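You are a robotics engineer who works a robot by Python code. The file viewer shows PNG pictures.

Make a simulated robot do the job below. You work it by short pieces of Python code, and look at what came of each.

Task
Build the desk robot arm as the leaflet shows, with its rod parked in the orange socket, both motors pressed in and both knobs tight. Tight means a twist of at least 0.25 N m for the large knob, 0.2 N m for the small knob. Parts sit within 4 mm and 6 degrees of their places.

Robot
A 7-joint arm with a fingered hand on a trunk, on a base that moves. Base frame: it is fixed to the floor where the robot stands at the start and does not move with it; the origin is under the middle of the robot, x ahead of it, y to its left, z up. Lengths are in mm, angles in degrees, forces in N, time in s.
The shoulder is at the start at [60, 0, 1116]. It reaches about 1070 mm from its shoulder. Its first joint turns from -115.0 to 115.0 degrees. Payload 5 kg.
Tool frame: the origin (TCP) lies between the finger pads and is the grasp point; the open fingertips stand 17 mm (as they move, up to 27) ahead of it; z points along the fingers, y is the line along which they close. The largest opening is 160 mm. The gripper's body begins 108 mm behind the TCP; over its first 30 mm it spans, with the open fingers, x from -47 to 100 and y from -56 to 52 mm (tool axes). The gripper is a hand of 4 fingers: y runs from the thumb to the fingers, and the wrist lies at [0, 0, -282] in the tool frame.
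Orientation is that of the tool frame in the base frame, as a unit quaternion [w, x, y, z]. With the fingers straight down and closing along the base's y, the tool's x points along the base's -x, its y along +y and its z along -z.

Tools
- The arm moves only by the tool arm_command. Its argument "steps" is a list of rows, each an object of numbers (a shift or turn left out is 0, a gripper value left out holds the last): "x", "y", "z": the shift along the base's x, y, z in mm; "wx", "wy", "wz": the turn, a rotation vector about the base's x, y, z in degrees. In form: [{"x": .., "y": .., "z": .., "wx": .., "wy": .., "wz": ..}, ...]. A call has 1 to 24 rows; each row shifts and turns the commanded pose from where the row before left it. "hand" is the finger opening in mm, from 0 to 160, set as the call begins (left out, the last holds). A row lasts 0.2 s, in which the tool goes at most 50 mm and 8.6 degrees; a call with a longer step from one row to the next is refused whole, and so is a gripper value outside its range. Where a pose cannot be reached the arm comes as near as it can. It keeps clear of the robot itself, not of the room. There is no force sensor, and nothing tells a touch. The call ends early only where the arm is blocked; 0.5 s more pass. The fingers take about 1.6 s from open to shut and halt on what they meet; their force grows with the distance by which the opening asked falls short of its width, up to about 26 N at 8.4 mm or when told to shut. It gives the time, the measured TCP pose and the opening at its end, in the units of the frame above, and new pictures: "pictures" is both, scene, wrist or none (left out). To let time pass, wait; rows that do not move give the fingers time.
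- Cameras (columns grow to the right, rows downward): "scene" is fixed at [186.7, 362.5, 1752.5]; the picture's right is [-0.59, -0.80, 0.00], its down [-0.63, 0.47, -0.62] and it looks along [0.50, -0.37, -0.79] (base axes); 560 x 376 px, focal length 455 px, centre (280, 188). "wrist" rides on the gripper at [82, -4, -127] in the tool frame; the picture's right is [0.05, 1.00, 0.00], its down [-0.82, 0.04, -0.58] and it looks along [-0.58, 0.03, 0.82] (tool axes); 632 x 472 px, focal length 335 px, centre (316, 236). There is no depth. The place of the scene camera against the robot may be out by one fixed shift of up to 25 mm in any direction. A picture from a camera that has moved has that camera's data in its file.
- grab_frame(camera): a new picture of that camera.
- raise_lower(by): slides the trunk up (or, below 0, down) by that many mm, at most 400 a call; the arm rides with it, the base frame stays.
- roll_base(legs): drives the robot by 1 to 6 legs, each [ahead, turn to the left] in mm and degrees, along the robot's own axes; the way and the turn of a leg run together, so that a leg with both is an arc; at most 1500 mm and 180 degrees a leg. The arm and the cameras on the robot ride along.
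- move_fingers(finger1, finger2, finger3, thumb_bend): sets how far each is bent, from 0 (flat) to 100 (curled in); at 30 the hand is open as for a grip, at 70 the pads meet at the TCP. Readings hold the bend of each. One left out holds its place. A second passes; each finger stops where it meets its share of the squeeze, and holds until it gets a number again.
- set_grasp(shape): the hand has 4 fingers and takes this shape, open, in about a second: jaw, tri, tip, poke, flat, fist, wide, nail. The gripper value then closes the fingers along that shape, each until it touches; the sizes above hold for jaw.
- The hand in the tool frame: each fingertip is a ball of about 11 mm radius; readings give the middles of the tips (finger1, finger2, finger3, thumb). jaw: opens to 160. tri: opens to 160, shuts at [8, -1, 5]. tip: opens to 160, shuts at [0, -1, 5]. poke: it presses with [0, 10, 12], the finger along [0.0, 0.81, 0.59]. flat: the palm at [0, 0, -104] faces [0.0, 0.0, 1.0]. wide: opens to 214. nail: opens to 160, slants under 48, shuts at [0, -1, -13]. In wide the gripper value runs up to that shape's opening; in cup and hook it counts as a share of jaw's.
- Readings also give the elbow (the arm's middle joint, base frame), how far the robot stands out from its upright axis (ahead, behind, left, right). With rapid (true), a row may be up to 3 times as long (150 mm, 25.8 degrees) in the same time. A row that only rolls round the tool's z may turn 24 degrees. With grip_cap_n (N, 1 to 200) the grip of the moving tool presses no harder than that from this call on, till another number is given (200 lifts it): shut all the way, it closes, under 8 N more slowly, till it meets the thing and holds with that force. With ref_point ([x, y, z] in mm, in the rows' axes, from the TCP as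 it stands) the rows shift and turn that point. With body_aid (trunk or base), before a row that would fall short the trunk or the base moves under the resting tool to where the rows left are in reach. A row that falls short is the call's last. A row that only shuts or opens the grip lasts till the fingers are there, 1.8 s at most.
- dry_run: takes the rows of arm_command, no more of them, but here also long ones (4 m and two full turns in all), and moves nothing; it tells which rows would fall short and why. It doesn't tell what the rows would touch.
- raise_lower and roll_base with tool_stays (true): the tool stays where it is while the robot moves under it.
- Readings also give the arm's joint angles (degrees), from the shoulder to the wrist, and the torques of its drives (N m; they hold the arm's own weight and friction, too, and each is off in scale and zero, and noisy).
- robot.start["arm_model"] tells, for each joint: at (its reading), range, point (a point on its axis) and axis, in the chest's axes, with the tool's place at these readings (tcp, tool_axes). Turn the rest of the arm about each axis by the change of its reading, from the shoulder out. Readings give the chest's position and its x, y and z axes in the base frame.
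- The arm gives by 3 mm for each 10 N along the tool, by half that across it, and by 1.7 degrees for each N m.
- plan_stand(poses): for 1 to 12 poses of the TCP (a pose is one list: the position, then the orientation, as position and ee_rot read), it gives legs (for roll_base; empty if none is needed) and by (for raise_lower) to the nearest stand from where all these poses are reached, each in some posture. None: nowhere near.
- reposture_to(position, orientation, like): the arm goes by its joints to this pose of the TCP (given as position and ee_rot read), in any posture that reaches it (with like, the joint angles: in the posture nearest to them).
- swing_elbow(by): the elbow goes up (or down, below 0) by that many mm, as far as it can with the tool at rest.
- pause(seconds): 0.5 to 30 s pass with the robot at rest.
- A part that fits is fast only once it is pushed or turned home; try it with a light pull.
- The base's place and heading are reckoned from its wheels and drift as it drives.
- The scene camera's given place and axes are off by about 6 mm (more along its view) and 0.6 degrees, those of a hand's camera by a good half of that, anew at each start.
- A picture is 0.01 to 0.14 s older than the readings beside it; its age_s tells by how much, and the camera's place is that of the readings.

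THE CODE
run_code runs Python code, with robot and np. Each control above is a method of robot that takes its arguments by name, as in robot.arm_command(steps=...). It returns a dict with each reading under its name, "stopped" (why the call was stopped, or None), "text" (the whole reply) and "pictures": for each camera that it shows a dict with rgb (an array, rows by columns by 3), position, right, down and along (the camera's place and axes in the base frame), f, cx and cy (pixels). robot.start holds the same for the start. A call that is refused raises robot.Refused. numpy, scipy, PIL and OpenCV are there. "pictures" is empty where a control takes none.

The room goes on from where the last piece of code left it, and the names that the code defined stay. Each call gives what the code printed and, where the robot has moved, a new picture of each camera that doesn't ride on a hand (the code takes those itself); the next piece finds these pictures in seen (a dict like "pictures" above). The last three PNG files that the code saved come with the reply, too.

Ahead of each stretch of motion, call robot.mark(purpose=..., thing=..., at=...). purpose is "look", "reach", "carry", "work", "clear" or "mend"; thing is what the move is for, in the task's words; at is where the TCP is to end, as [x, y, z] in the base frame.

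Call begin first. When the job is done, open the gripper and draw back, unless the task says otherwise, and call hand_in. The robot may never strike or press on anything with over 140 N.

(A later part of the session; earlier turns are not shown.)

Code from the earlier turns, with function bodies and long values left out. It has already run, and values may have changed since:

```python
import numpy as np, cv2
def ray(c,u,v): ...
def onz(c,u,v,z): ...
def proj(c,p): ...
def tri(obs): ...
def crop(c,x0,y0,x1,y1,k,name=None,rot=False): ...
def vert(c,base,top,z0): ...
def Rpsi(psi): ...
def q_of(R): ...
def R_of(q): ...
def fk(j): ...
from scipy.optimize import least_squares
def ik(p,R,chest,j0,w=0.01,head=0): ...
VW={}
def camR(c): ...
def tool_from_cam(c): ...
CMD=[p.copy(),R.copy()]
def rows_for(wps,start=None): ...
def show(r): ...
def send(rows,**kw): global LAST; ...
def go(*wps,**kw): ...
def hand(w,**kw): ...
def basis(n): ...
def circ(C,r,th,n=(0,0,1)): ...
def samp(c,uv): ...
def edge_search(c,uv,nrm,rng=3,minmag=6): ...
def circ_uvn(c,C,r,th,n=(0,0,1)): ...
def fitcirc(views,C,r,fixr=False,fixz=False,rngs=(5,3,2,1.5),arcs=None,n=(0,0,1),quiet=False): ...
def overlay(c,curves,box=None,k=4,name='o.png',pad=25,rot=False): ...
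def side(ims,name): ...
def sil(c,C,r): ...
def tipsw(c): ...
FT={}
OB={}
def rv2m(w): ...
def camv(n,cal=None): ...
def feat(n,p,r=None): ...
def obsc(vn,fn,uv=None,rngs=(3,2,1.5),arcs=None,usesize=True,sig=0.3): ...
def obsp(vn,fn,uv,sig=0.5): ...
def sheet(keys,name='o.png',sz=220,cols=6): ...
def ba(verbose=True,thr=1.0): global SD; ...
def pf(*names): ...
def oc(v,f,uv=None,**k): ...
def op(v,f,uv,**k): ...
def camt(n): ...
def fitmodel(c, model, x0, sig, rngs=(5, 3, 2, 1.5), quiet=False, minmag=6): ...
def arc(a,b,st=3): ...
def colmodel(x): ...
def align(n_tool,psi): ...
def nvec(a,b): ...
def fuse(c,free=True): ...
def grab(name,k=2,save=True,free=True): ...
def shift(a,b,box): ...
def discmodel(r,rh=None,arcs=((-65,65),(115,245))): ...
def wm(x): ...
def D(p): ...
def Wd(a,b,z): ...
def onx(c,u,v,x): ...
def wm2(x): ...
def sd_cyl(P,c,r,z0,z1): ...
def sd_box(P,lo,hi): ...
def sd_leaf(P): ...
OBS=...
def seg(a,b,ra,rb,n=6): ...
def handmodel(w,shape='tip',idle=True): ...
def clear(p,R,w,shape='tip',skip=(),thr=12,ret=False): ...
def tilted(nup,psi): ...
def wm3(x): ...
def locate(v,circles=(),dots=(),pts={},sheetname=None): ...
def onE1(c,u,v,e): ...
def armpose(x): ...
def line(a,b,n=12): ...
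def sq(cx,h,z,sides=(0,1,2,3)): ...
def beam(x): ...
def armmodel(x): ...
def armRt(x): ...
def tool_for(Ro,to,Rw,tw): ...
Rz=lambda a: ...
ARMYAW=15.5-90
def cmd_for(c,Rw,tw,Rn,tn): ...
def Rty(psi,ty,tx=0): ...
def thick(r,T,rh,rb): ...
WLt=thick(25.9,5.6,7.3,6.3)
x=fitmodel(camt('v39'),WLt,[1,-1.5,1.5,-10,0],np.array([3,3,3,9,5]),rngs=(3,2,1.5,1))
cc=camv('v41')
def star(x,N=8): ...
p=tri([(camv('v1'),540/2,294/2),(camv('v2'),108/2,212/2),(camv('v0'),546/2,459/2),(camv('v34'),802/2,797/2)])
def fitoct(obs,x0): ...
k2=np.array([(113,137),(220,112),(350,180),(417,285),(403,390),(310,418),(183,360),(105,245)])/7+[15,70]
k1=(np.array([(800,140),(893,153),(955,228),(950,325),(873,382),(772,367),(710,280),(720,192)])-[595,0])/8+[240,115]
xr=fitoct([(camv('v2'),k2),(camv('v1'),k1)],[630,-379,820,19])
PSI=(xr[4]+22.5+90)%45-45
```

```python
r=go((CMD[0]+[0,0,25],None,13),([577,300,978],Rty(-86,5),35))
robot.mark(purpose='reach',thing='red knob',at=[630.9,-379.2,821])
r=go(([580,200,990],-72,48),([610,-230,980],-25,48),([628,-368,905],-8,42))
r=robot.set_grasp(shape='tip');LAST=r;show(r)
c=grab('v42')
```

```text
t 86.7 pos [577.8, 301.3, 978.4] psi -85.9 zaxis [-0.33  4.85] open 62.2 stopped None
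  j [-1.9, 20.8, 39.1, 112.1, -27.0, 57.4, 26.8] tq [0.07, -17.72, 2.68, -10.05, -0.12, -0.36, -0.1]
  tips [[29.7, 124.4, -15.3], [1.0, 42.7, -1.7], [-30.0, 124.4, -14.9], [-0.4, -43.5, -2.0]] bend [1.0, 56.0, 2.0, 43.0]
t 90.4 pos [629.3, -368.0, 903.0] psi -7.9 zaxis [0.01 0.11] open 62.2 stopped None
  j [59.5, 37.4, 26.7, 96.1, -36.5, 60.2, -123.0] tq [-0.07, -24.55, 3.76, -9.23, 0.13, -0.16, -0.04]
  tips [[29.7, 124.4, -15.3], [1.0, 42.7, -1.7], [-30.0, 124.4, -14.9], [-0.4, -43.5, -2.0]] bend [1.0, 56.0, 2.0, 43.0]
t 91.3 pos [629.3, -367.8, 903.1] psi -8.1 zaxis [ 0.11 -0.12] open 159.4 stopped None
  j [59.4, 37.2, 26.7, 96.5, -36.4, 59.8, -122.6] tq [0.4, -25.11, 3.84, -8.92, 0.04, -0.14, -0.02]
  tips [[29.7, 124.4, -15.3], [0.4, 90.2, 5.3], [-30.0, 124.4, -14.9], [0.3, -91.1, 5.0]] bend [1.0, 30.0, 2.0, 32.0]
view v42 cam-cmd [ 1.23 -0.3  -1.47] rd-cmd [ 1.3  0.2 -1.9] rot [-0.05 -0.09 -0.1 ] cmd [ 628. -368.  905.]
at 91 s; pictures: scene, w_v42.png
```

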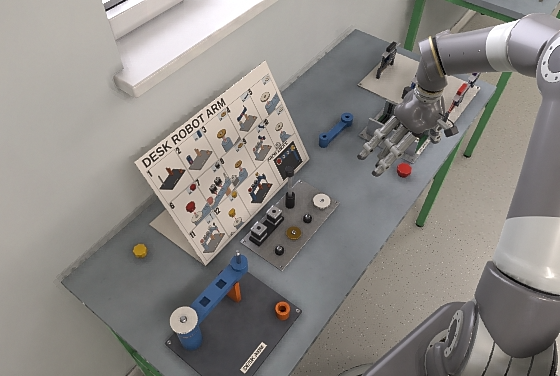

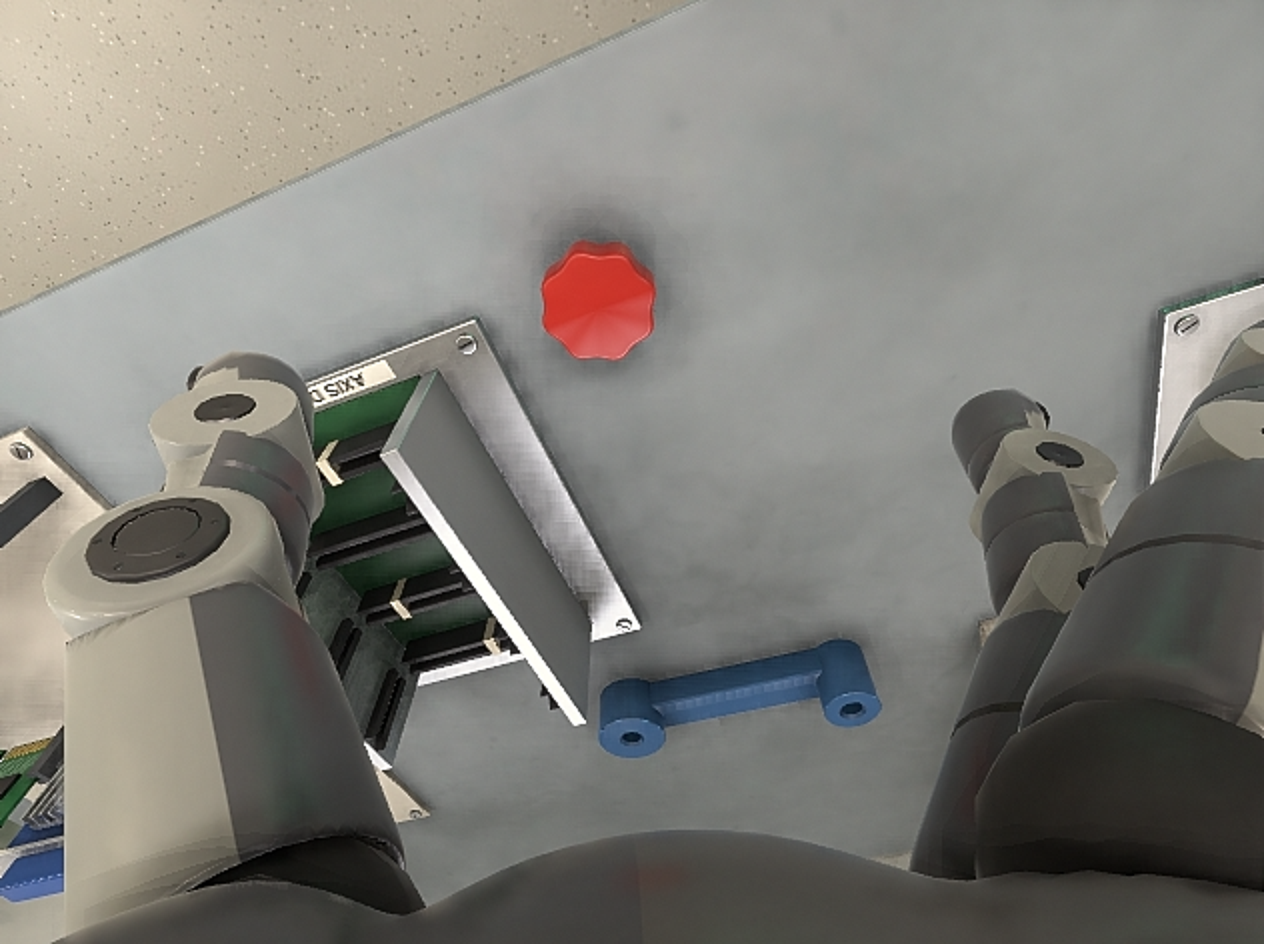

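```python
FT['foreA'][:]=[872,-390,820,16];FT['foreB'][:]=[846,-277,826,14]
for v,a,b in [('v42',(632,737),(852,709)),('v1',(535,583),(676,570)),('v0',(541,679),(666,671))]:
    obsc(v,'foreA',np.array(a)/2,rngs=(2,1.5,1));obsc(v,'foreB',np.array(b)/2,rngs=(2,1.5,1))
obsp('S','foreA',(1041/3,350/3));obsp('S','foreB',(971/3,409/3))
c=locate('v42',[],['k4','t1'],{'k3':(624,625)});pf('foreA','foreB')
sheet([(v,f) for v in ('v42','v1','v0') for f in ('foreA','foreB')],name='b.png')
def lobed(R,depth):
    def m(x,arcs=((0,357),),dz=0):
        o=[]
        for a in arcs:
            th=arc(*a,2.5);r=R-depth*np.abs(np.sin(4*(th-np.radians(x[5]))))**1.5
            e1,e2,n=basis(nvec(x[3],x[4]));o.append(np.array(x[:3])+n*dz+np.outer(r*np.cos(th),e1)+np.outer(r*np.sin(th),e2))
        return o
    return m
def km(y): return lobed(y[4],y[5])([y[0],y[1],y[2],0,0,y[3]])
y=fitmodel([c,camv('v2'),camv('v1')],lambda y:[km(y)]*3,[xr[0],xr[1],xr[2],xr[4],19.8,2.2],np.array([3,3,3,5,2,1]),rngs=(2,1.5,1))
side([overlay(cc,km(y),k=6,name=None,pad=15) for cc in (c,camv('v2'))],'a.png')
KR=y.copy();PSI=(y[3]+22.5+90)%45-45
G=np.array([y[0],y[1],820.6]);G[:2]-=(c['p']-c['cmd'][0])[:2]*.7;G+=Rpsi(PSI)@np.array([-0.3,0.7,0]);print(PSI,G)
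r=go((G+[0,2,45],PSI,8),(G+[0,0,22],PSI,6),hand=52)
c=grab('v43',save=False)
```

```text
v42 res {'k4': [-0.1, -0.1], 't1': [0.1, 0.0], 'k3': [0.3, -0.0]} tcp-cmd [ 0.47  0.19 -0.49]
foreA [ 871.71 -390.35  819.88   17.99] +- [2.02 0.64 1.57 0.24]
foreB [ 846.33 -277.49  827.59   14.02] +- [1.44 0.54 1.15 0.22]
fit [ 631.04 -379.57  816.79   15.08   19.67    1.79] med 0.24 n 371
-7.41642913959609 [ 631.1  -379.05  820.6 ]
t 93.7 pos [630.6, -377.6, 841.8] psi -7.7 zaxis [0. 0.] open 47.6 stopped None
  j [58.2, 43.8, 24.3, 95.5, -37.6, 53.4, -119.9] tq [-0.06, -25.99, 3.92, -8.83, -0.02, -0.28, -0.02]
  tips [[30.3, 123.3, -13.9], [0.0, 28.7, 5.0], [-30.6, 121.3, -12.6], [-0.2, -37.6, 3.0]] bend [2.0, 61.0, 4.0, 56.0]
view v43 cam-cmd [ 0.4   1.5  -0.98] rd-cmd [-0.5   1.45 -0.8 ] rot [ 0.06 -0.09 -0.11] cmd [ 631.1  -379.05  842.6 ]
at 94 s; pictures: scene, b.png, a.png
```

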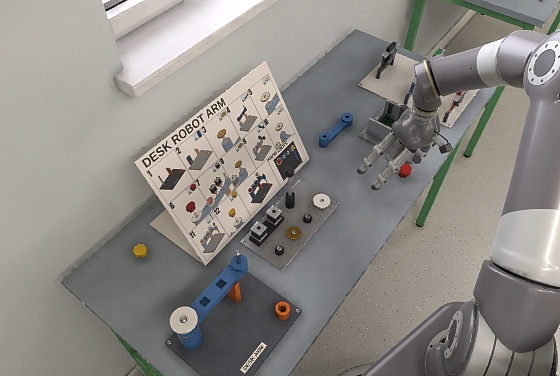

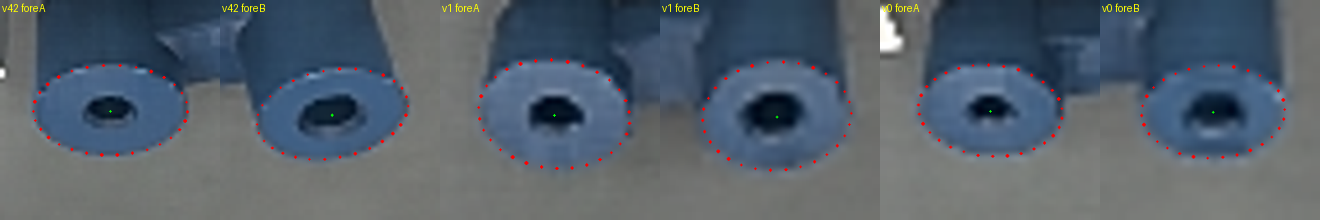

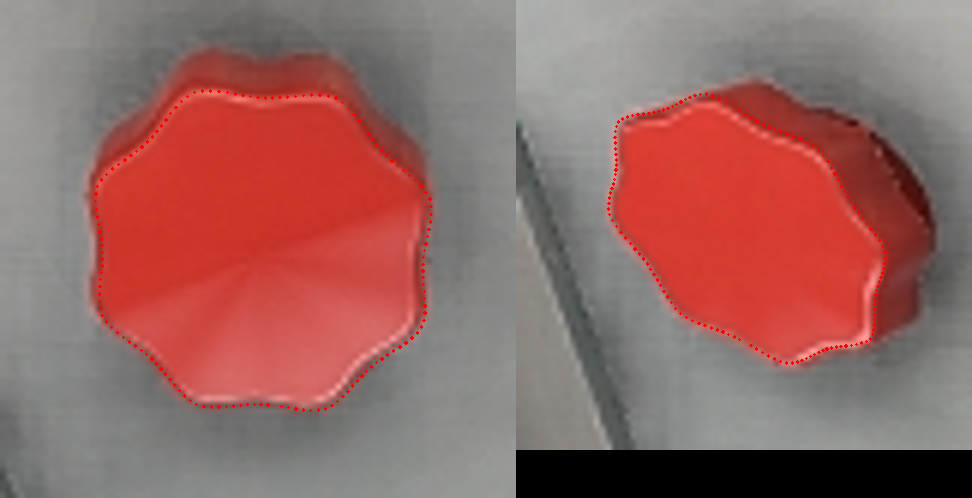

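```python
KM=lobed(19.67,1.79)
def knobm(x): return KM(x)
ct=camt('v43');c=camv('v43');C=c['R'].T@(KR[:3]-c['p'])
x=fitmodel(ct,knobm,np.r_[C,0,0,22.5],np.array([3,3,.5,.1,.1,5]),rngs=(3,2,1.5,1));print(C)
overlay(ct,knobm(x)+[sil(ct,t+[0,0,3.3],11) for t in c['tips'][[1,3]]],box=[150,100,500,300],k=4,name='a.png')
```

```text
fit [ 0.41 -1.29 22.62  3.03 -0.03 22.14] med 0.22 n 140
[-0.12 -1.26 25.36]
at 94 s; pictures: a.png
```

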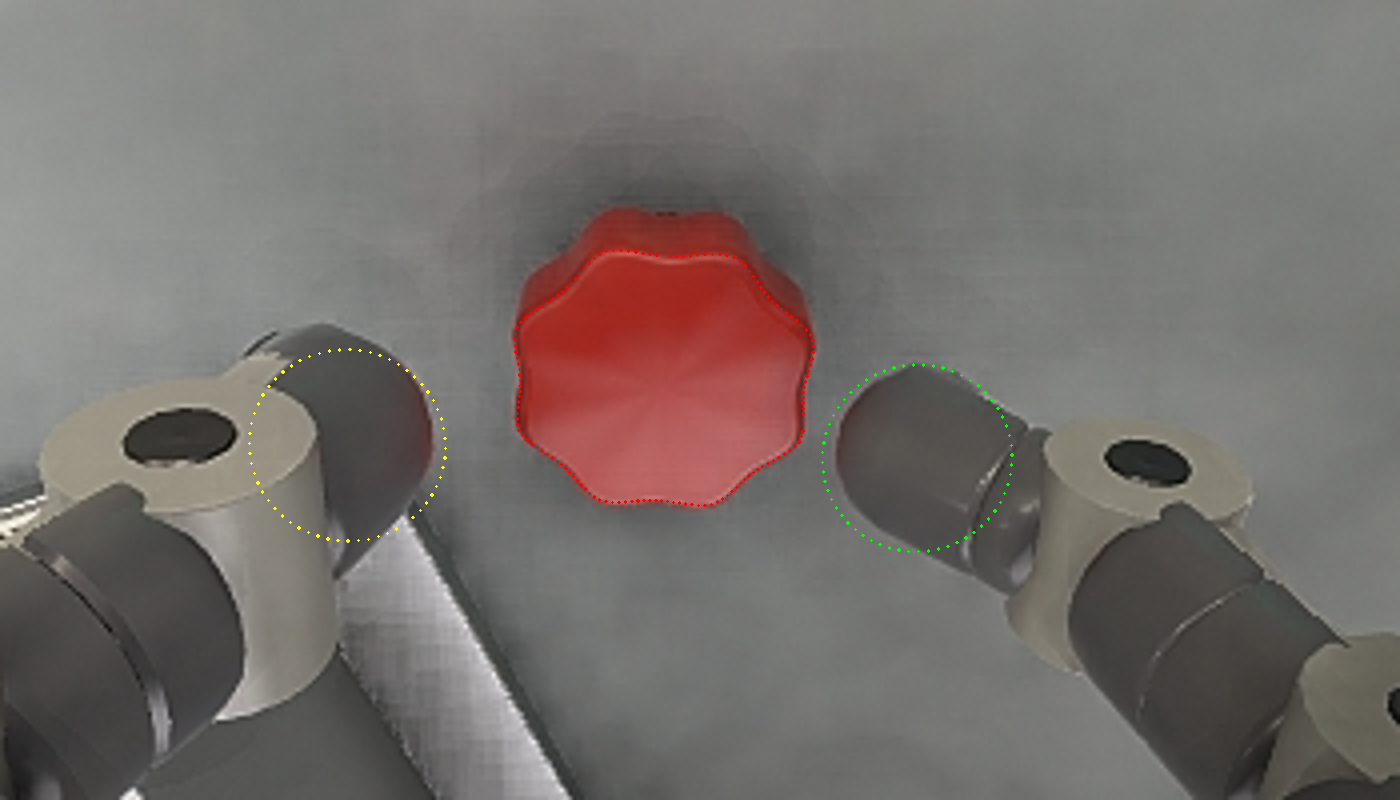

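```python
c=locate('v43',[],['k4'])
y=fitmodel([c,camv('v42'),camv('v2'),camv('v1')],lambda y:[km(y)]*4,KR,np.array([3,3,3,5,2,1]),rngs=(2,1.5,1));KR=y.copy();KM=lobed(y[4],y[5])
C=c['R'].T@(KR[:3]-c['p']);print(C)
p=CMD[0]+CMD[1]@np.array([C[0]-0.2,C[1]+0.6,0])
r=go((p+[0,0,-12],None,6),(p+[0,0,-21.7],None,3.5))
c=grab('v44',save=False)
def knobm(x): return KM(x,arcs=((-65,65),(115,245)))
x=fitmodel(camt('v44'),knobm,np.r_[0,-.6,3,0,0,22.5],np.array([3,3,3,3,3,5]),rngs=(3,2,1.5,1))
r=hand(22,grip_cap_n=15)
c=grab('v45',save=False,free=False)
x=fitmodel(camt('v45'),knobm,x,np.array([3,3,3,3,3,5]),rngs=(3,2,1.5,1))
side([crop(VW['v44'],220,150,430,280,3),overlay(camt('v45'),knobm(x),box=[220,150,430,280],k=3,name=None)],'a.png')
```

```text
v43 res {'k4': [-0.2, 0.0]} tcp-cmd [-0.18 -0.14 -0.25]
fit [ 631.13 -379.4   816.33   15.41   19.58    1.75] med 0.36 n 445
[-0.22 -0.17 26.03]
t 95.3 pos [633.1, -378.0, 820.0] psi -7.7 zaxis [0. 0.] open 52.3 stopped None
  j [57.6, 45.9, 23.5, 95.3, -37.9, 51.2, -118.5] tq [0.3, -26.96, 3.92, -8.0, 0.0, -0.28, -0.05]
  tips [[30.3, 123.3, -13.9], [-0.3, 35.9, 6.4], [-30.2, 123.7, -14.9], [-0.3, -38.7, 3.6]] bend [1.0, 57.0, 2.0, 57.0]
view v44 cam-cmd [ 0.9  -0.32 -1.32] rd-cmd [ 1.52  0.68 -0.9 ] rot [ 0.02 -0.12 -0.15] cmd [ 631.58 -378.68  820.9 ]
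fit [-0.17 -1.12  3.67  0.42 -0.45 22.34] med 0.19 n 105
t 96.6 pos [633.1, -378.0, 819.9] psi -7.7 zaxis [0. 0.] open 35.1 stopped None
  j [57.6, 45.9, 23.5, 95.4, -37.9, 51.1, -118.5] tq [0.3, -26.66, 4.16, -8.4, -0.01, -0.1, -0.06]
  tips [[29.0, 105.7, 0.5], [-0.4, 27.0, 5.8], [-30.0, 108.9, -4.2], [0.0, -29.0, 4.0]] bend [16.0, 62.0, 15.0, 61.0]
view v45 cam-cmd [ 0.83 -0.33 -1.5 ] rd-cmd [ 1.52  0.68 -1.  ] rot [ 0.01 -0.14 -0.14] cmd [ 631.58 -378.68  820.9 ]
fit [ 0.18 -0.11  2.22  0.46 -0.79 21.75] med 0.18 n 106
at 97 s; pictures: scene, a.png
```

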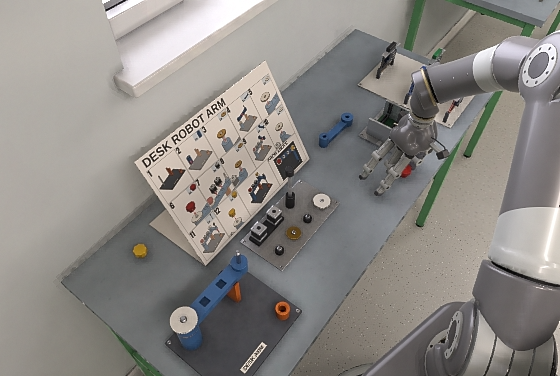

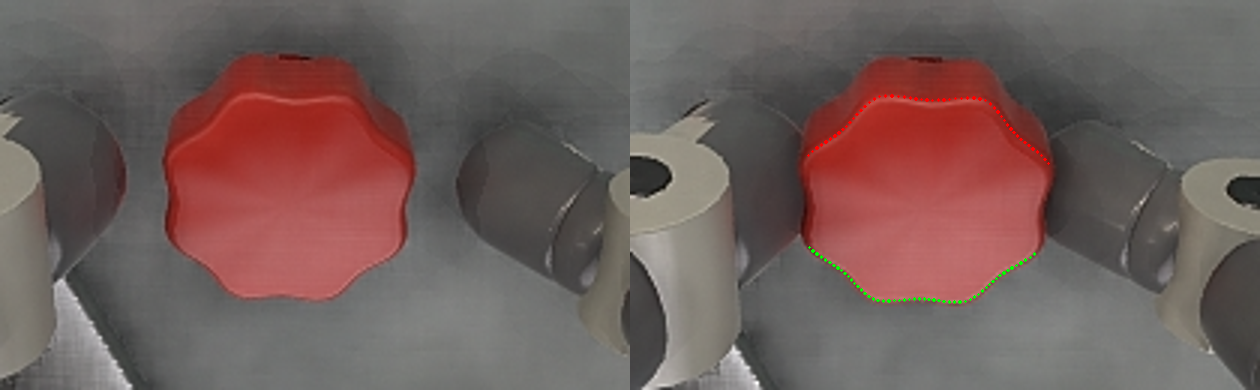

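```python
robot.mark(purpose='carry',thing='red knob',at=[577.7,310,944])
p=CMD[0].copy()
wps=[(p+[0,0,12],None,8),(p+[-4,12,70],-5,32),([600,-230,975],15,45),([565,150,992],72,47),([575,285,975],98,40),([577.7,310,956],102,15)]
rows,_,_=rows_for(wps);d=robot.dry_run(steps=rows[:24]);print(len(rows),d['text'][:300])
r=go(*wps)
c=grab('v46');print(r['text'].split('joints allow')[1][:50])
x=fitmodel(camt('v46'),knobm,x,np.array([3,3,3,3,3,5]),rngs=(3,2,1.5,1))
overlay(camt('v46'),knobm(x),box=[220,110,430,290],k=5,name='a.png')
```

```text
24 every row is in reach
fingertips at the last pose, as now bent (base frame): [[480.0, 259.0, 956.0], [551.0, 305.0, 950.0], [465.0, 317.0, 959.0], [606.0, 317.0, 952.0]]
t 102.0 pos [576.6, 311.5, 955.1] psi 102.1 zaxis [ 0.11 -0.23] open 35.1 stopped None
  j [6.5, 32.6, 57.1, 109.6, -51.3, 65.8, -144.0] tq [0.87, -18.35, 6.72, -8.35, 0.04, -0.2, -0.04]
  tips [[30.2, 105.4, 1.4], [0.3, 26.5, 6.2], [-30.4, 95.8, 3.7], [0.0, -29.0, 4.0]] bend [17.0, 62.0, 26.0, 61.0]
view v46 cam-cmd [-0.94  0.18 -0.61] rd-cmd [-1.1  1.5 -0.9] rot [-0.22 -0.03  0.1 ] cmd [577.7 310.  956. ]
 a turn about the tool's z of: [360.0, -30.0]
trun
fit [ 1.79 -0.13 -0.46  0.54 -1.75 22.01] med 0.18 n 109
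at 102 s; pictures: scene, w_v46.png, a.png
```

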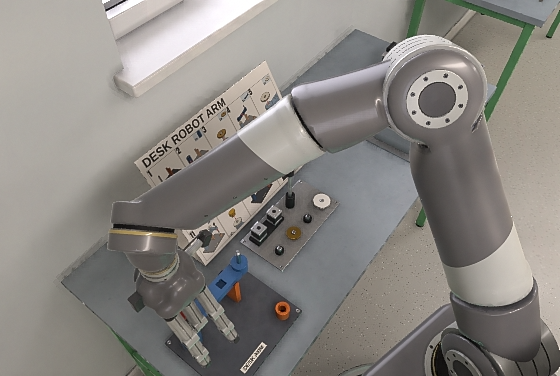

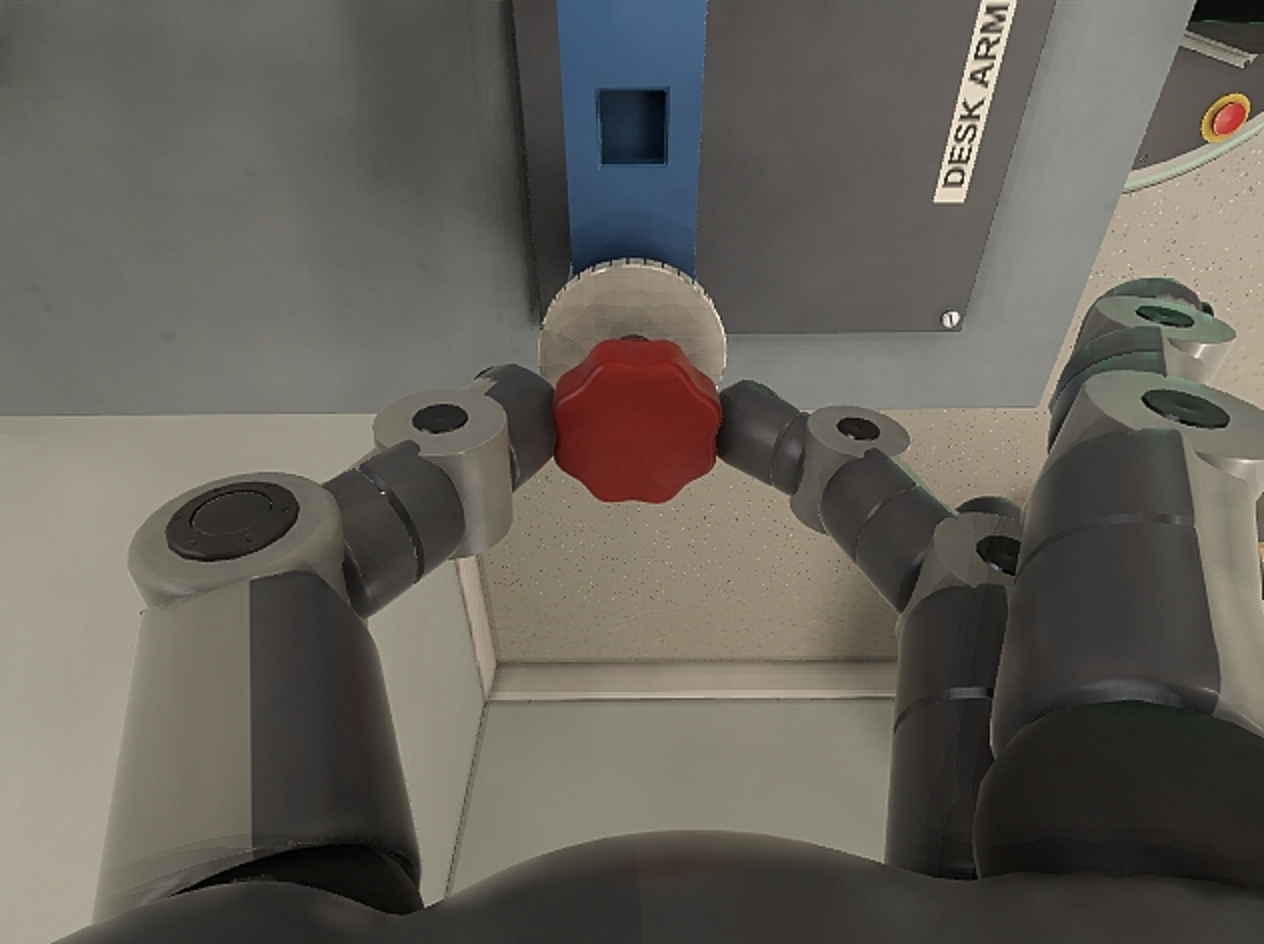

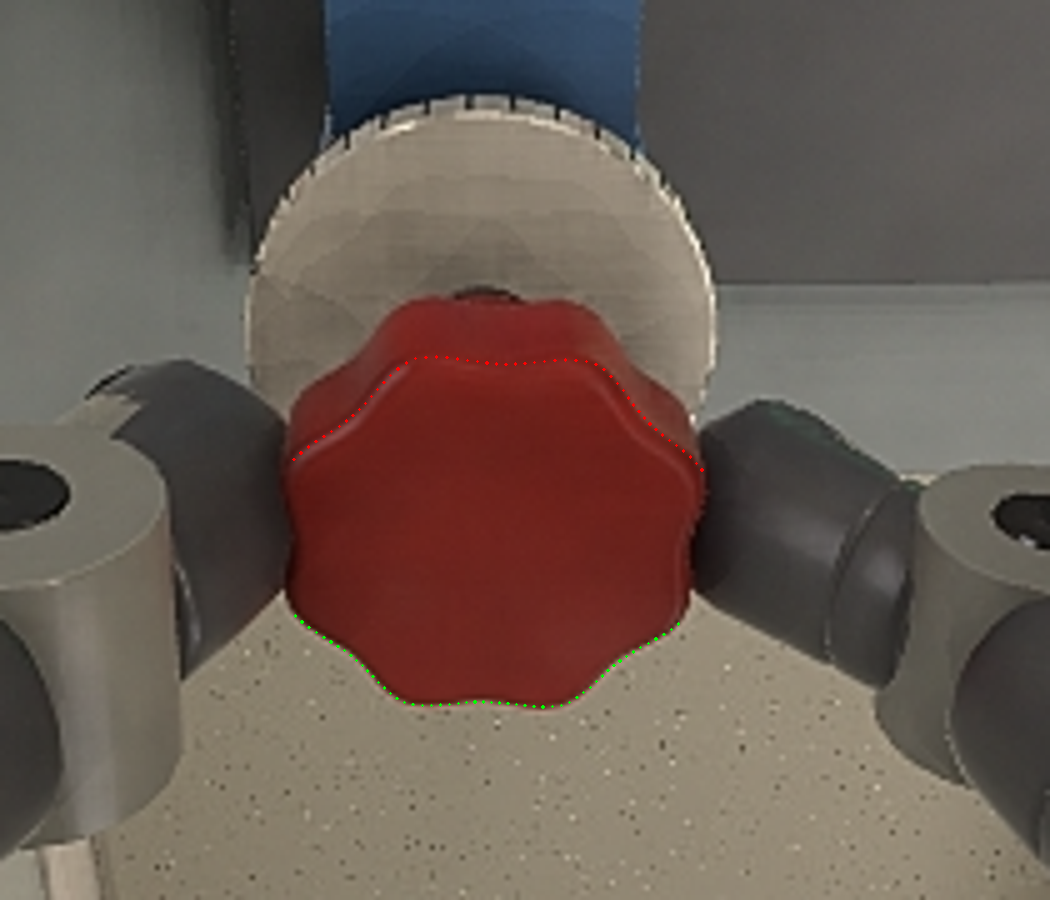

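```python
feat('wLp',[577.6,310,912.6],25.9);obsc('v41','wLp',rngs=(2,1.5,1),arcs=[(-200,20)])
c=locate('v46',[],['p4'])
b=fitcirc([c],[577.6,310,907.0],25.9,fixr=True,fixz=True,arcs=[[(-135,-15)]],rngs=(2,1.5,1))
b2=fitcirc([c],[577.6,310,912.6],25.9,fixr=True,fixz=True,arcs=[[(-185,-165),(10,30)]],rngs=(2,1.5,1))
pf('wLp','boltT')
K=c['p']+c['R']@np.array([0,-0.1,22.8]);print('knob bottom',K)
d=np.array([577.7,310.0,0])-K;d[2]=0;print(d)
p=CMD[0]+d
r=go((p+[0,0,-8],None,8),(p+[0,0,-15.5],None,2.5))
c=grab('v47',save=False,free=False)
print(shift(VW['v46'],c,(285,172,352,200)))
crop(c,220,110,430,290,5,'a.png')
```

```text
v46 res {'p4': [0.0, -0.0]} tcp-cmd [-0.62  0.23 -0.36]
circle [578.11 309.99 907.    25.9 ] med res 0.12 n 38
circle [577.42 311.54 912.6   25.9 ] med res 0.29 n 10
wLp [577.29 309.98 912.39  25.85] +- [ 1.32 28.99 70.58 12.93]
boltT [577.61 310.04 921.05   4.2 ] +- [ 0.24  0.23  0.4  20.  ]
knob bottom [577.18 310.2  932.84]
[ 0.52 -0.2   0.  ]
t 103.4 pos [576.6, 312.2, 942.2] psi 102.2 zaxis [ 0.18 -0.14] open 35.1 stopped None
  j [5.7, 33.8, 56.0, 110.1, -52.1, 64.1, -142.6] tq [2.01, -16.49, 3.78, -6.32, -0.45, 0.06, 0.03]
  tips [[30.2, 105.4, 1.4], [-0.4, 27.4, 6.0], [-30.4, 95.8, 3.7], [0.0, -29.0, 4.0]] bend [17.0, 62.0, 26.0, 61.0]
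view v47 cam-cmd [-0.07  3.1   2.32] rd-cmd [-1.62  2.4   1.7 ] rot [-0.02 -0.15  0.16] cmd [578.22 309.8  940.5 ]
(array([-0.25,  0.75]), 0.67)
at 103 s; pictures: scene, a.png
```

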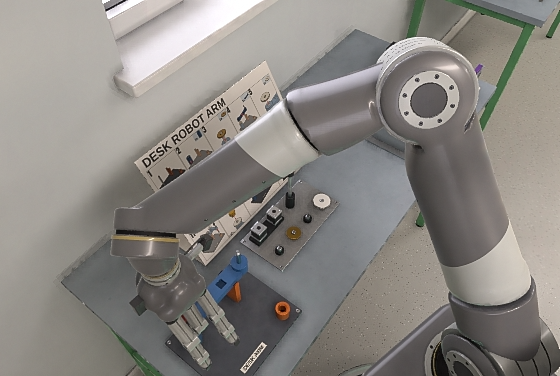

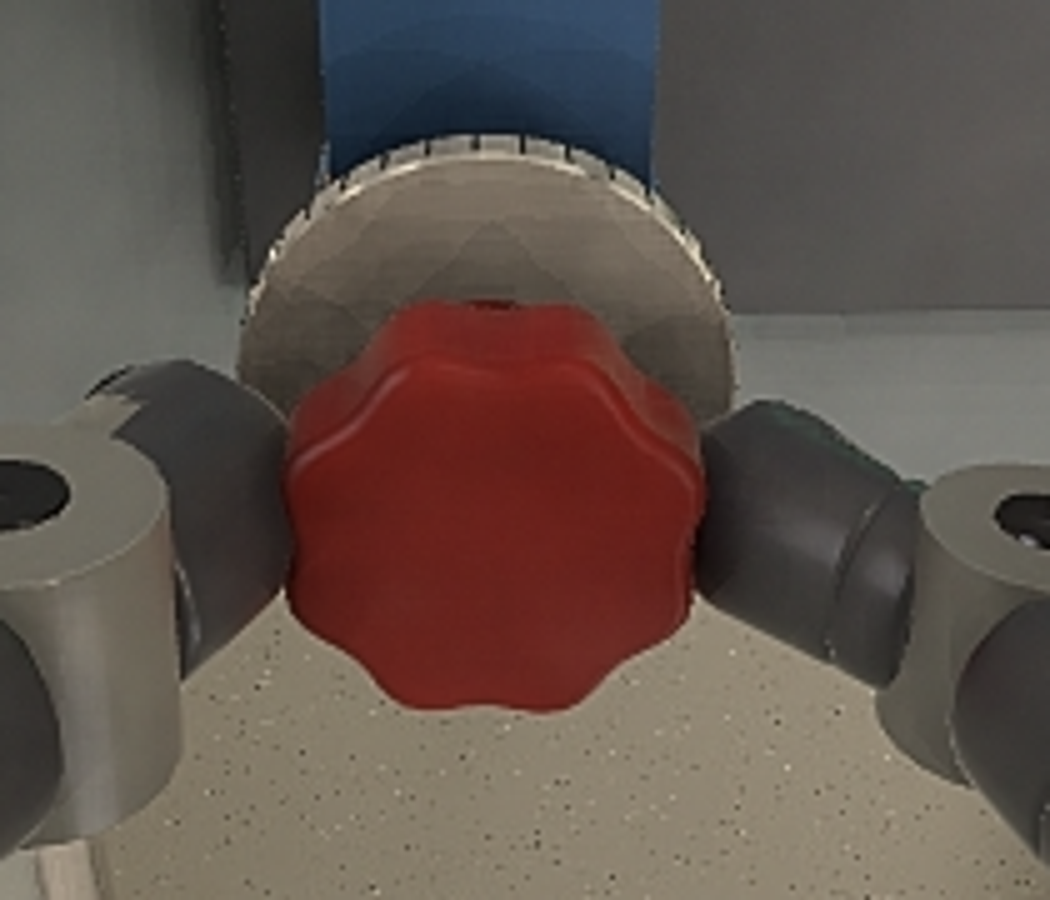

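```python
OB.pop(('v41','wLp'));FT.pop('wLp')
ARMR=Rz(ARMYAW);ARMT=np.array([577.65,310.05,879.0])
def stack_model(parts):
    L=[]
    if 'disc' in parts: L+=[circ([577.65,310.05,907.0],25.9,arc(*parts['disc']))]
    for s in parts.get('pockets',()): L+=[P@ARMR.T+ARMT for P in sq(s,8.5,17.8)]
    for a,b in parts.get('beam',()): L+=[P@ARMR.T+ARMT for P in (line((a,17.1,17.8),(b,17.1,17.8),12),line((a,-17.1,17.8),(b,-17.1,17.8),12))]
    return L
def relpose(v,L,rngs=(4,2,1.5,1),extra=()):
    # shift of the camera (world) that makes the fixed model fit
    c=camv(v)
    x=fitmodel(c,lambda x:[P-x for P in L],np.zeros(3),np.array([2,2,2]),rngs=rngs,quiet=True)
    return c['p']+x,x
for v in ('v46','v47'):
    L=stack_model(dict(disc=(-135,-15),pockets=[55],beam=[(32,75)]))
    p,dx=relpose(v,L);print(v,p,dx,'cmd',VW[v]['cmd'][0])
overlay(camv('v47'),[P-dx for P in L],k=3)
```

```text
v46 [577.18 310.43 955.77] [0.11 0.2  0.13] cmd [577.7 310.  956. ]
v47 [577.4  311.17 941.87] [ 0.03 -1.38 -0.64] cmd [578.22 309.8  940.5 ]
at 103 s; pictures: o.png
```

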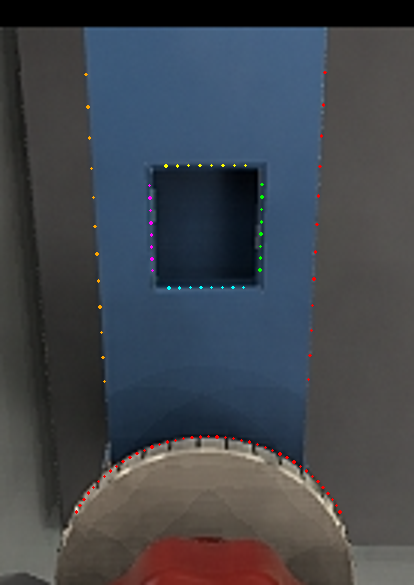

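```python
robot.mark(purpose='work',thing='red knob',at=[577.7,310,936])
def turn(deg,dz=0,dxy=(0,0),step=8.4,**kw):
    n=int(np.ceil(abs(deg)/step-1e-6));rows=[dict(x=dxy[0]/n,y=dxy[1]/n,z=dz/n,wz=deg/n) for _ in range(n)]
    r=send(rows,**kw);CMD[0]=CMD[0]+[dxy[0],dxy[1],dz];CMD[1]=Rz(deg)@CMD[1];show(r)
    if r['stopped']: CMD[0],CMD[1]=np.array(r['position']),R_of(r['ee_rot'])
    return r
r=turn(-16,0,(0.1,-0.9))
r=turn(-64,-0.3)
c=grab('v48',free=False)
x=fitmodel(camt('v48'),knobm,[0,-.1,2.2,0,0,22],np.array([1,1,.5,1,1,5]),rngs=(3,2,1.5,1))
```

```text
t 104.2 pos [577.0, 312.0, 942.2] psi 86.1 zaxis [0.08 0.08] open 35.5 stopped None
  j [4.8, 33.0, 54.4, 110.2, -50.4, 63.2, -127.5] tq [2.18, -17.23, 2.4, -5.94, -0.51, 0.65, -0.03]
  tips [[30.2, 105.4, 1.4], [-0.4, 27.4, 6.0], [-30.4, 95.8, 3.7], [0.0, -29.0, 4.0]] bend [17.0, 62.0, 26.0, 61.0]
t 106.1 pos [579.2, 311.2, 941.6] psi 22.0 zaxis [0.18 0.27] open 35.2 stopped None
  j [-3.7, 28.0, 42.3, 110.2, -39.8, 59.2, -69.8] tq [0.39, -17.23, 2.77, -5.68, 0.18, 0.6, -0.01]
  tips [[30.0, 105.5, 0.0], [-0.4, 27.4, 6.0], [-30.4, 95.8, 3.7], [-0.4, -28.9, 3.5]] bend [17.0, 62.0, 26.0, 61.0]
view v48 cam-cmd [2.05 1.61 2.36] rd-cmd [0.88 2.3  1.4 ] rot [ 0.29 -0.14  0.02] cmd [578.32 308.9  940.2 ]
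fit [ 0.93  0.09 -0.14  1.2  -0.05 19.95] med 0.15 n 110
at 106 s; pictures: scene, w_v48.png
```

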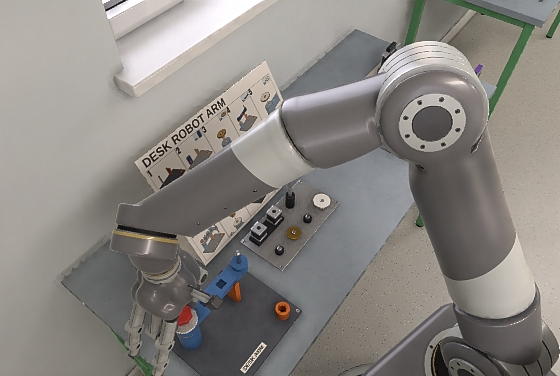

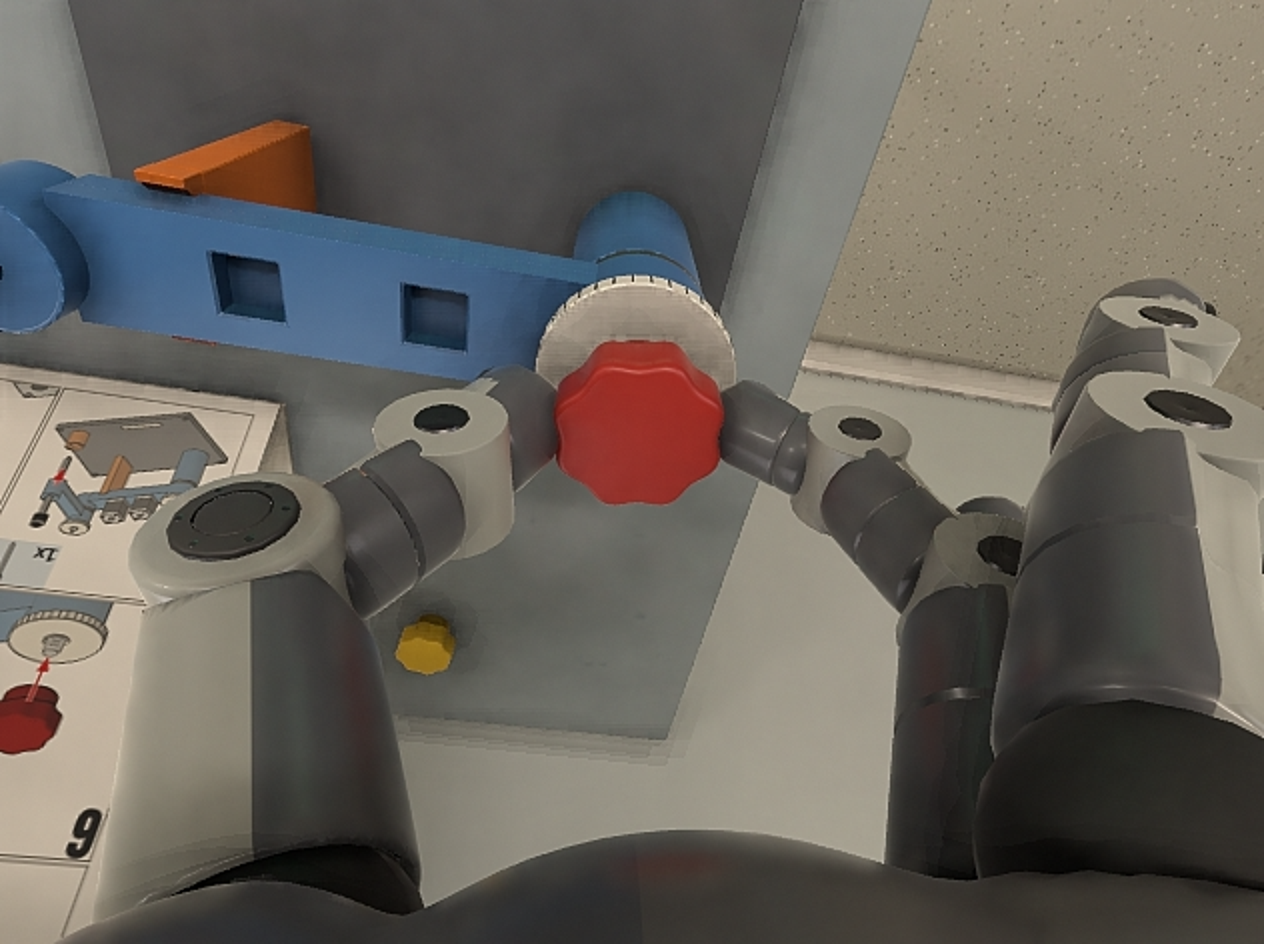

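```python
def stack_model(parts):
    L=[]
    if 'disc' in parts: L+=[circ([577.65,310.05,907.0],25.9,arc(*parts['disc']))]
    for s in parts.get('pockets',()): L+=[P@ARMR.T+ARMT for P in sq(s,8.5,17.8)]
    for a,b in parts.get('beam',()): L+=[P@ARMR.T+ARMT for P in (line((a,17.1,17.8),(b,17.1,17.8),12),line((a,-17.1,17.8),(b,-17.1,17.8),12))]
    if 'col' in parts: L+=[circ([577.65,310.05,805.8],22,arc(*parts['col']))]
    return L
L=stack_model(dict(disc=(145,260),pockets=[55,103],beam=[(75,110)],col=(140,260)))
p,dx=relpose('v48',L);print(p,dx);c=camv('v48')
print('bolt axis in tool at z 920',c['R'].T@(np.array([577.65,310.05,920])-p))
overlay(c,[P-dx for P in L],k=3)
def knobz(v,p,yaw=22):
    # knob assumed upright on the bolt's axis: fit height and yaw only
    c=camv(v);c['position']=c['position']+(p-c['p']);R=c['R'];psi=np.degrees(np.arctan2(-R[1,0],-R[0,0]))
    def m(y):
        return KM([y[2],y[3],y[0],0,0,y[1]],arcs=((psi+180-65,psi+180+65),(psi-65,psi+65)))
    y=fitmodel(c,m,[p[2]-1.5,psi+180-yaw,577.65,310.05],np.array([3,8,.02,.02]),rngs=(3,2,1.5,1),quiet=True)
    print(v,'knob top z %.2f yaw in hand %.1f'%(y[0],psi+180-y[1]),y[2:]);return y
knobz('v48',p)
p47,_=relpose('v47',stack_model(dict(disc=(-135,-15),pockets=[55],beam=[(32,75)])));knobz('v47',p47)
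```

```text
[578.12 311.49 944.83] [-1.67  0.63  2.75]
bolt axis in tool at z 920 [ 1.08 -1.24 24.82]
v48 knob top z 944.14 yaw in hand 20.0 [577.65 311.45]
v47 knob top z 941.94 yaw in hand 21.1 [577.66 310.05]
at 106 s; pictures: o.png
```

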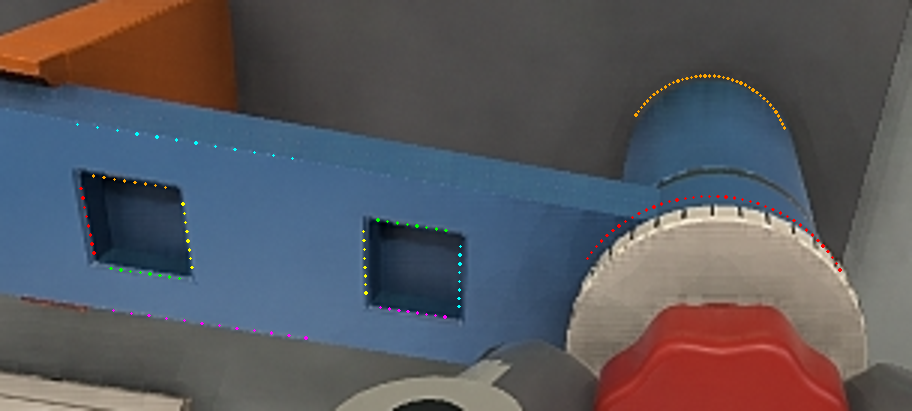

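```python
def gap(v,r=25.9,z0=29.5,T=5.6,km=None,k0=1.0,draw=None,arcs=((-65,65),(115,245)),yaw=21):
    km=km or KM;ct=camt(v);n=VW[v]['R'].T@np.array([0,0,-1.]);a,b=np.degrees(np.arctan(n[:2]/n[2]))
    def m(y):
        C=np.array(y[:3])
        return [circ(C+n*T,r,arc(-58,58,2),n),circ(C,r,arc(76,92,2),n),circ(C,r,arc(-92,-76,2),n)]+km(np.r_[C-n*y[3]+[y[5],y[6],0],a,b,y[4]],arcs=arcs)
    y=fitmodel(ct,m,[1,0,z0,z0-k0,yaw,0,0],np.array([3,3,1,3,8,.001,.01]),rngs=(4,3,2,1.5,1),quiet=True)
    print(v,'disc top in tool',y[:3],'knob top over disc %.2f yaw %.1f'%(y[3],y[4]),y[5:])
    if draw: overlay(ct,m(y),k=5,name=draw)
    return y
gap('v47',draw='a.png');gap('v48',draw='b.png')
```

```text
v47 disc top in tool [ 0.79 -0.52 29.83] knob top over disc 29.54 yaw 21.3 [0.   0.45]
v48 disc top in tool [ 0.7  -0.01 29.15] knob top over disc 28.63 yaw 20.0 [-0.  0.]
at 106 s; pictures: a.png, b.png
```

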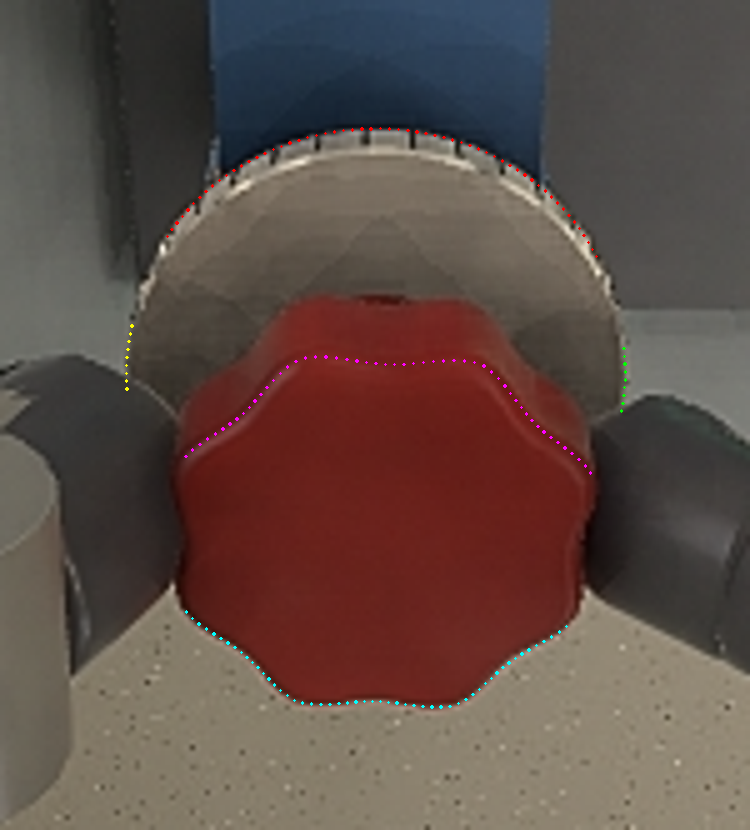

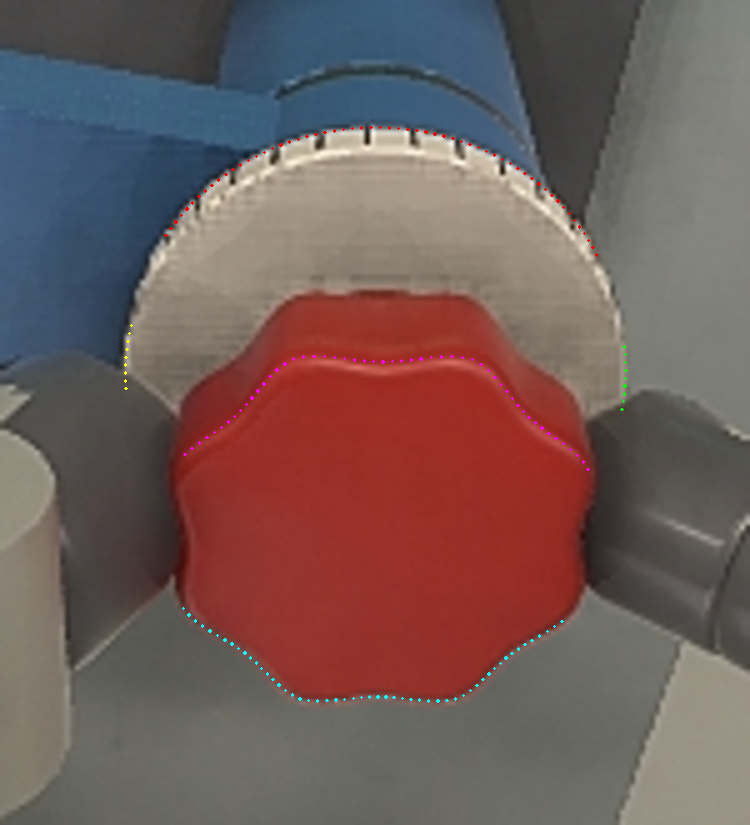

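```python
def screw(deg,dz,axis,off=(0.7,0),bias=(0.3,-0.3),**kw):
    n=int(np.ceil(abs(deg)/8.4-1e-6));wps=[]
    for i in range(1,n+1):
        R=Rz(deg*i/n)@CMD[1];p=np.r_[np.array(axis)+bias,CMD[0][2]+dz*i/n]-R@np.r_[off,0]
        wps.append((p,R,50))
    return go(*wps,**kw)
BX=(577.65,310.05)
r=screw(-117,-0.9,BX)
c=grab('v49',save=False,free=False);y=gap('v49',z0=28.5,draw='a.png')
```

```text
t 109.2 pos [578.2, 309.1, 941.3] psi -95.0 zaxis [0.09 0.24] open 35.2 stopped None
  j [-23.0, 23.1, 18.2, 110.4, -24.3, 55.8, 36.4] tq [0.05, -17.73, 1.24, -9.04, 0.02, -0.92, -0.04]
  tips [[30.0, 105.5, 0.0], [-0.1, 25.3, 6.3], [-30.4, 95.8, 3.7], [-0.4, -28.7, 3.9]] bend [17.0, 62.0, 26.0, 61.0]
view v49 cam-cmd [ 0.29 -0.1   1.05] rd-cmd [0.31 0.05 2.  ] rot [ 0.03 -0.11 -0.08] cmd [577.89 309.05 939.3 ]
v49 disc top in tool [ 0.91  0.13 29.  ] knob top over disc 28.98 yaw 19.4 [ 0. -0.]
at 109 s; pictures: scene, a.png
```

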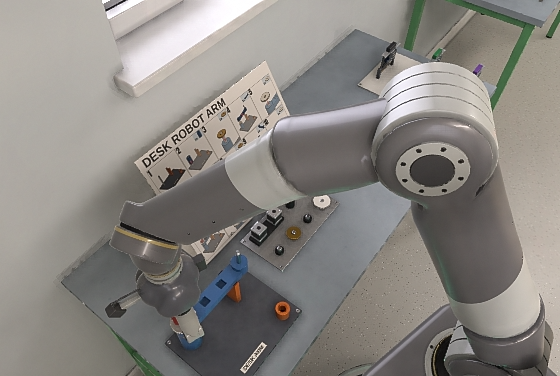

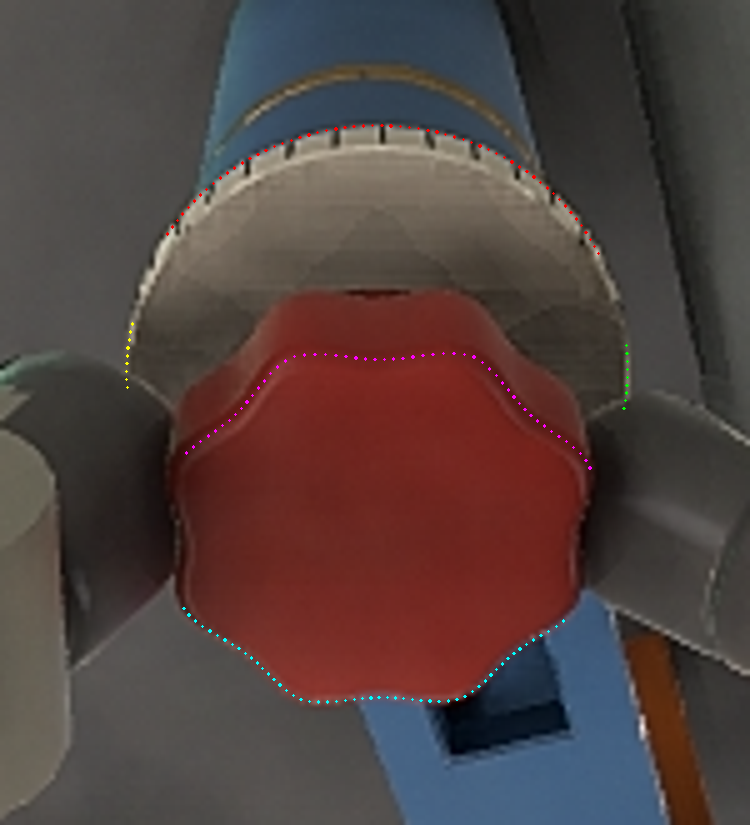

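```python
r=screw(-126,-0.5,BX)
c=grab('v50',save=False,free=False);y=gap('v50',z0=28.5,draw='a.png');print(r['text'].split('joints allow')[1][:50])
def boss(y): return [[circ([KR[0],KR[1],y[0]],y[1],arc(*a))] for a in ((60,125),(55,135),(60,130))]
yb=fitmodel([camv('v2'),camv('v6'),camv('v34')],boss,[796,14],np.array([3,3]),rngs=(3,2,1.5))
side([overlay(camv(v),m+km(KR),k=8,name=None,pad=10) for v,m in zip(('v2','v6','v34'),boss(yb))],'b.png')
```

```text
t 112.6 pos [576.4, 310.5, 940.8] psi 139.1 zaxis [ 0.21 -0.08] open 35.2 stopped None
  j [-43.6, 22.3, -5.7, 110.3, -11.9, 55.2, 152.7] tq [0.74, -18.55, -2.1, -8.26, -0.33, -0.37, 0.03]
  tips [[30.0, 105.5, 0.0], [0.0, 27.4, 5.7], [-30.4, 95.8, 3.7], [-0.9, -28.6, 2.7]] bend [17.0, 62.0, 26.0, 61.0]
view v50 cam-cmd [-0.93  0.69  1.28] rd-cmd [-1.02  0.29  2.  ] rot [-0.06 -0.06  0.1 ] cmd [577.42 310.21 938.8 ]
v50 disc top in tool [ 1.09 -0.05 28.67] knob top over disc 28.88 yaw 18.4 [0. 0.]
 a turn about the tool's z of: [130.0, -360.0]
tru
fit [794.04  14.26] med 0.18 n 67
at 113 s; pictures: scene, a.png, b.png
```

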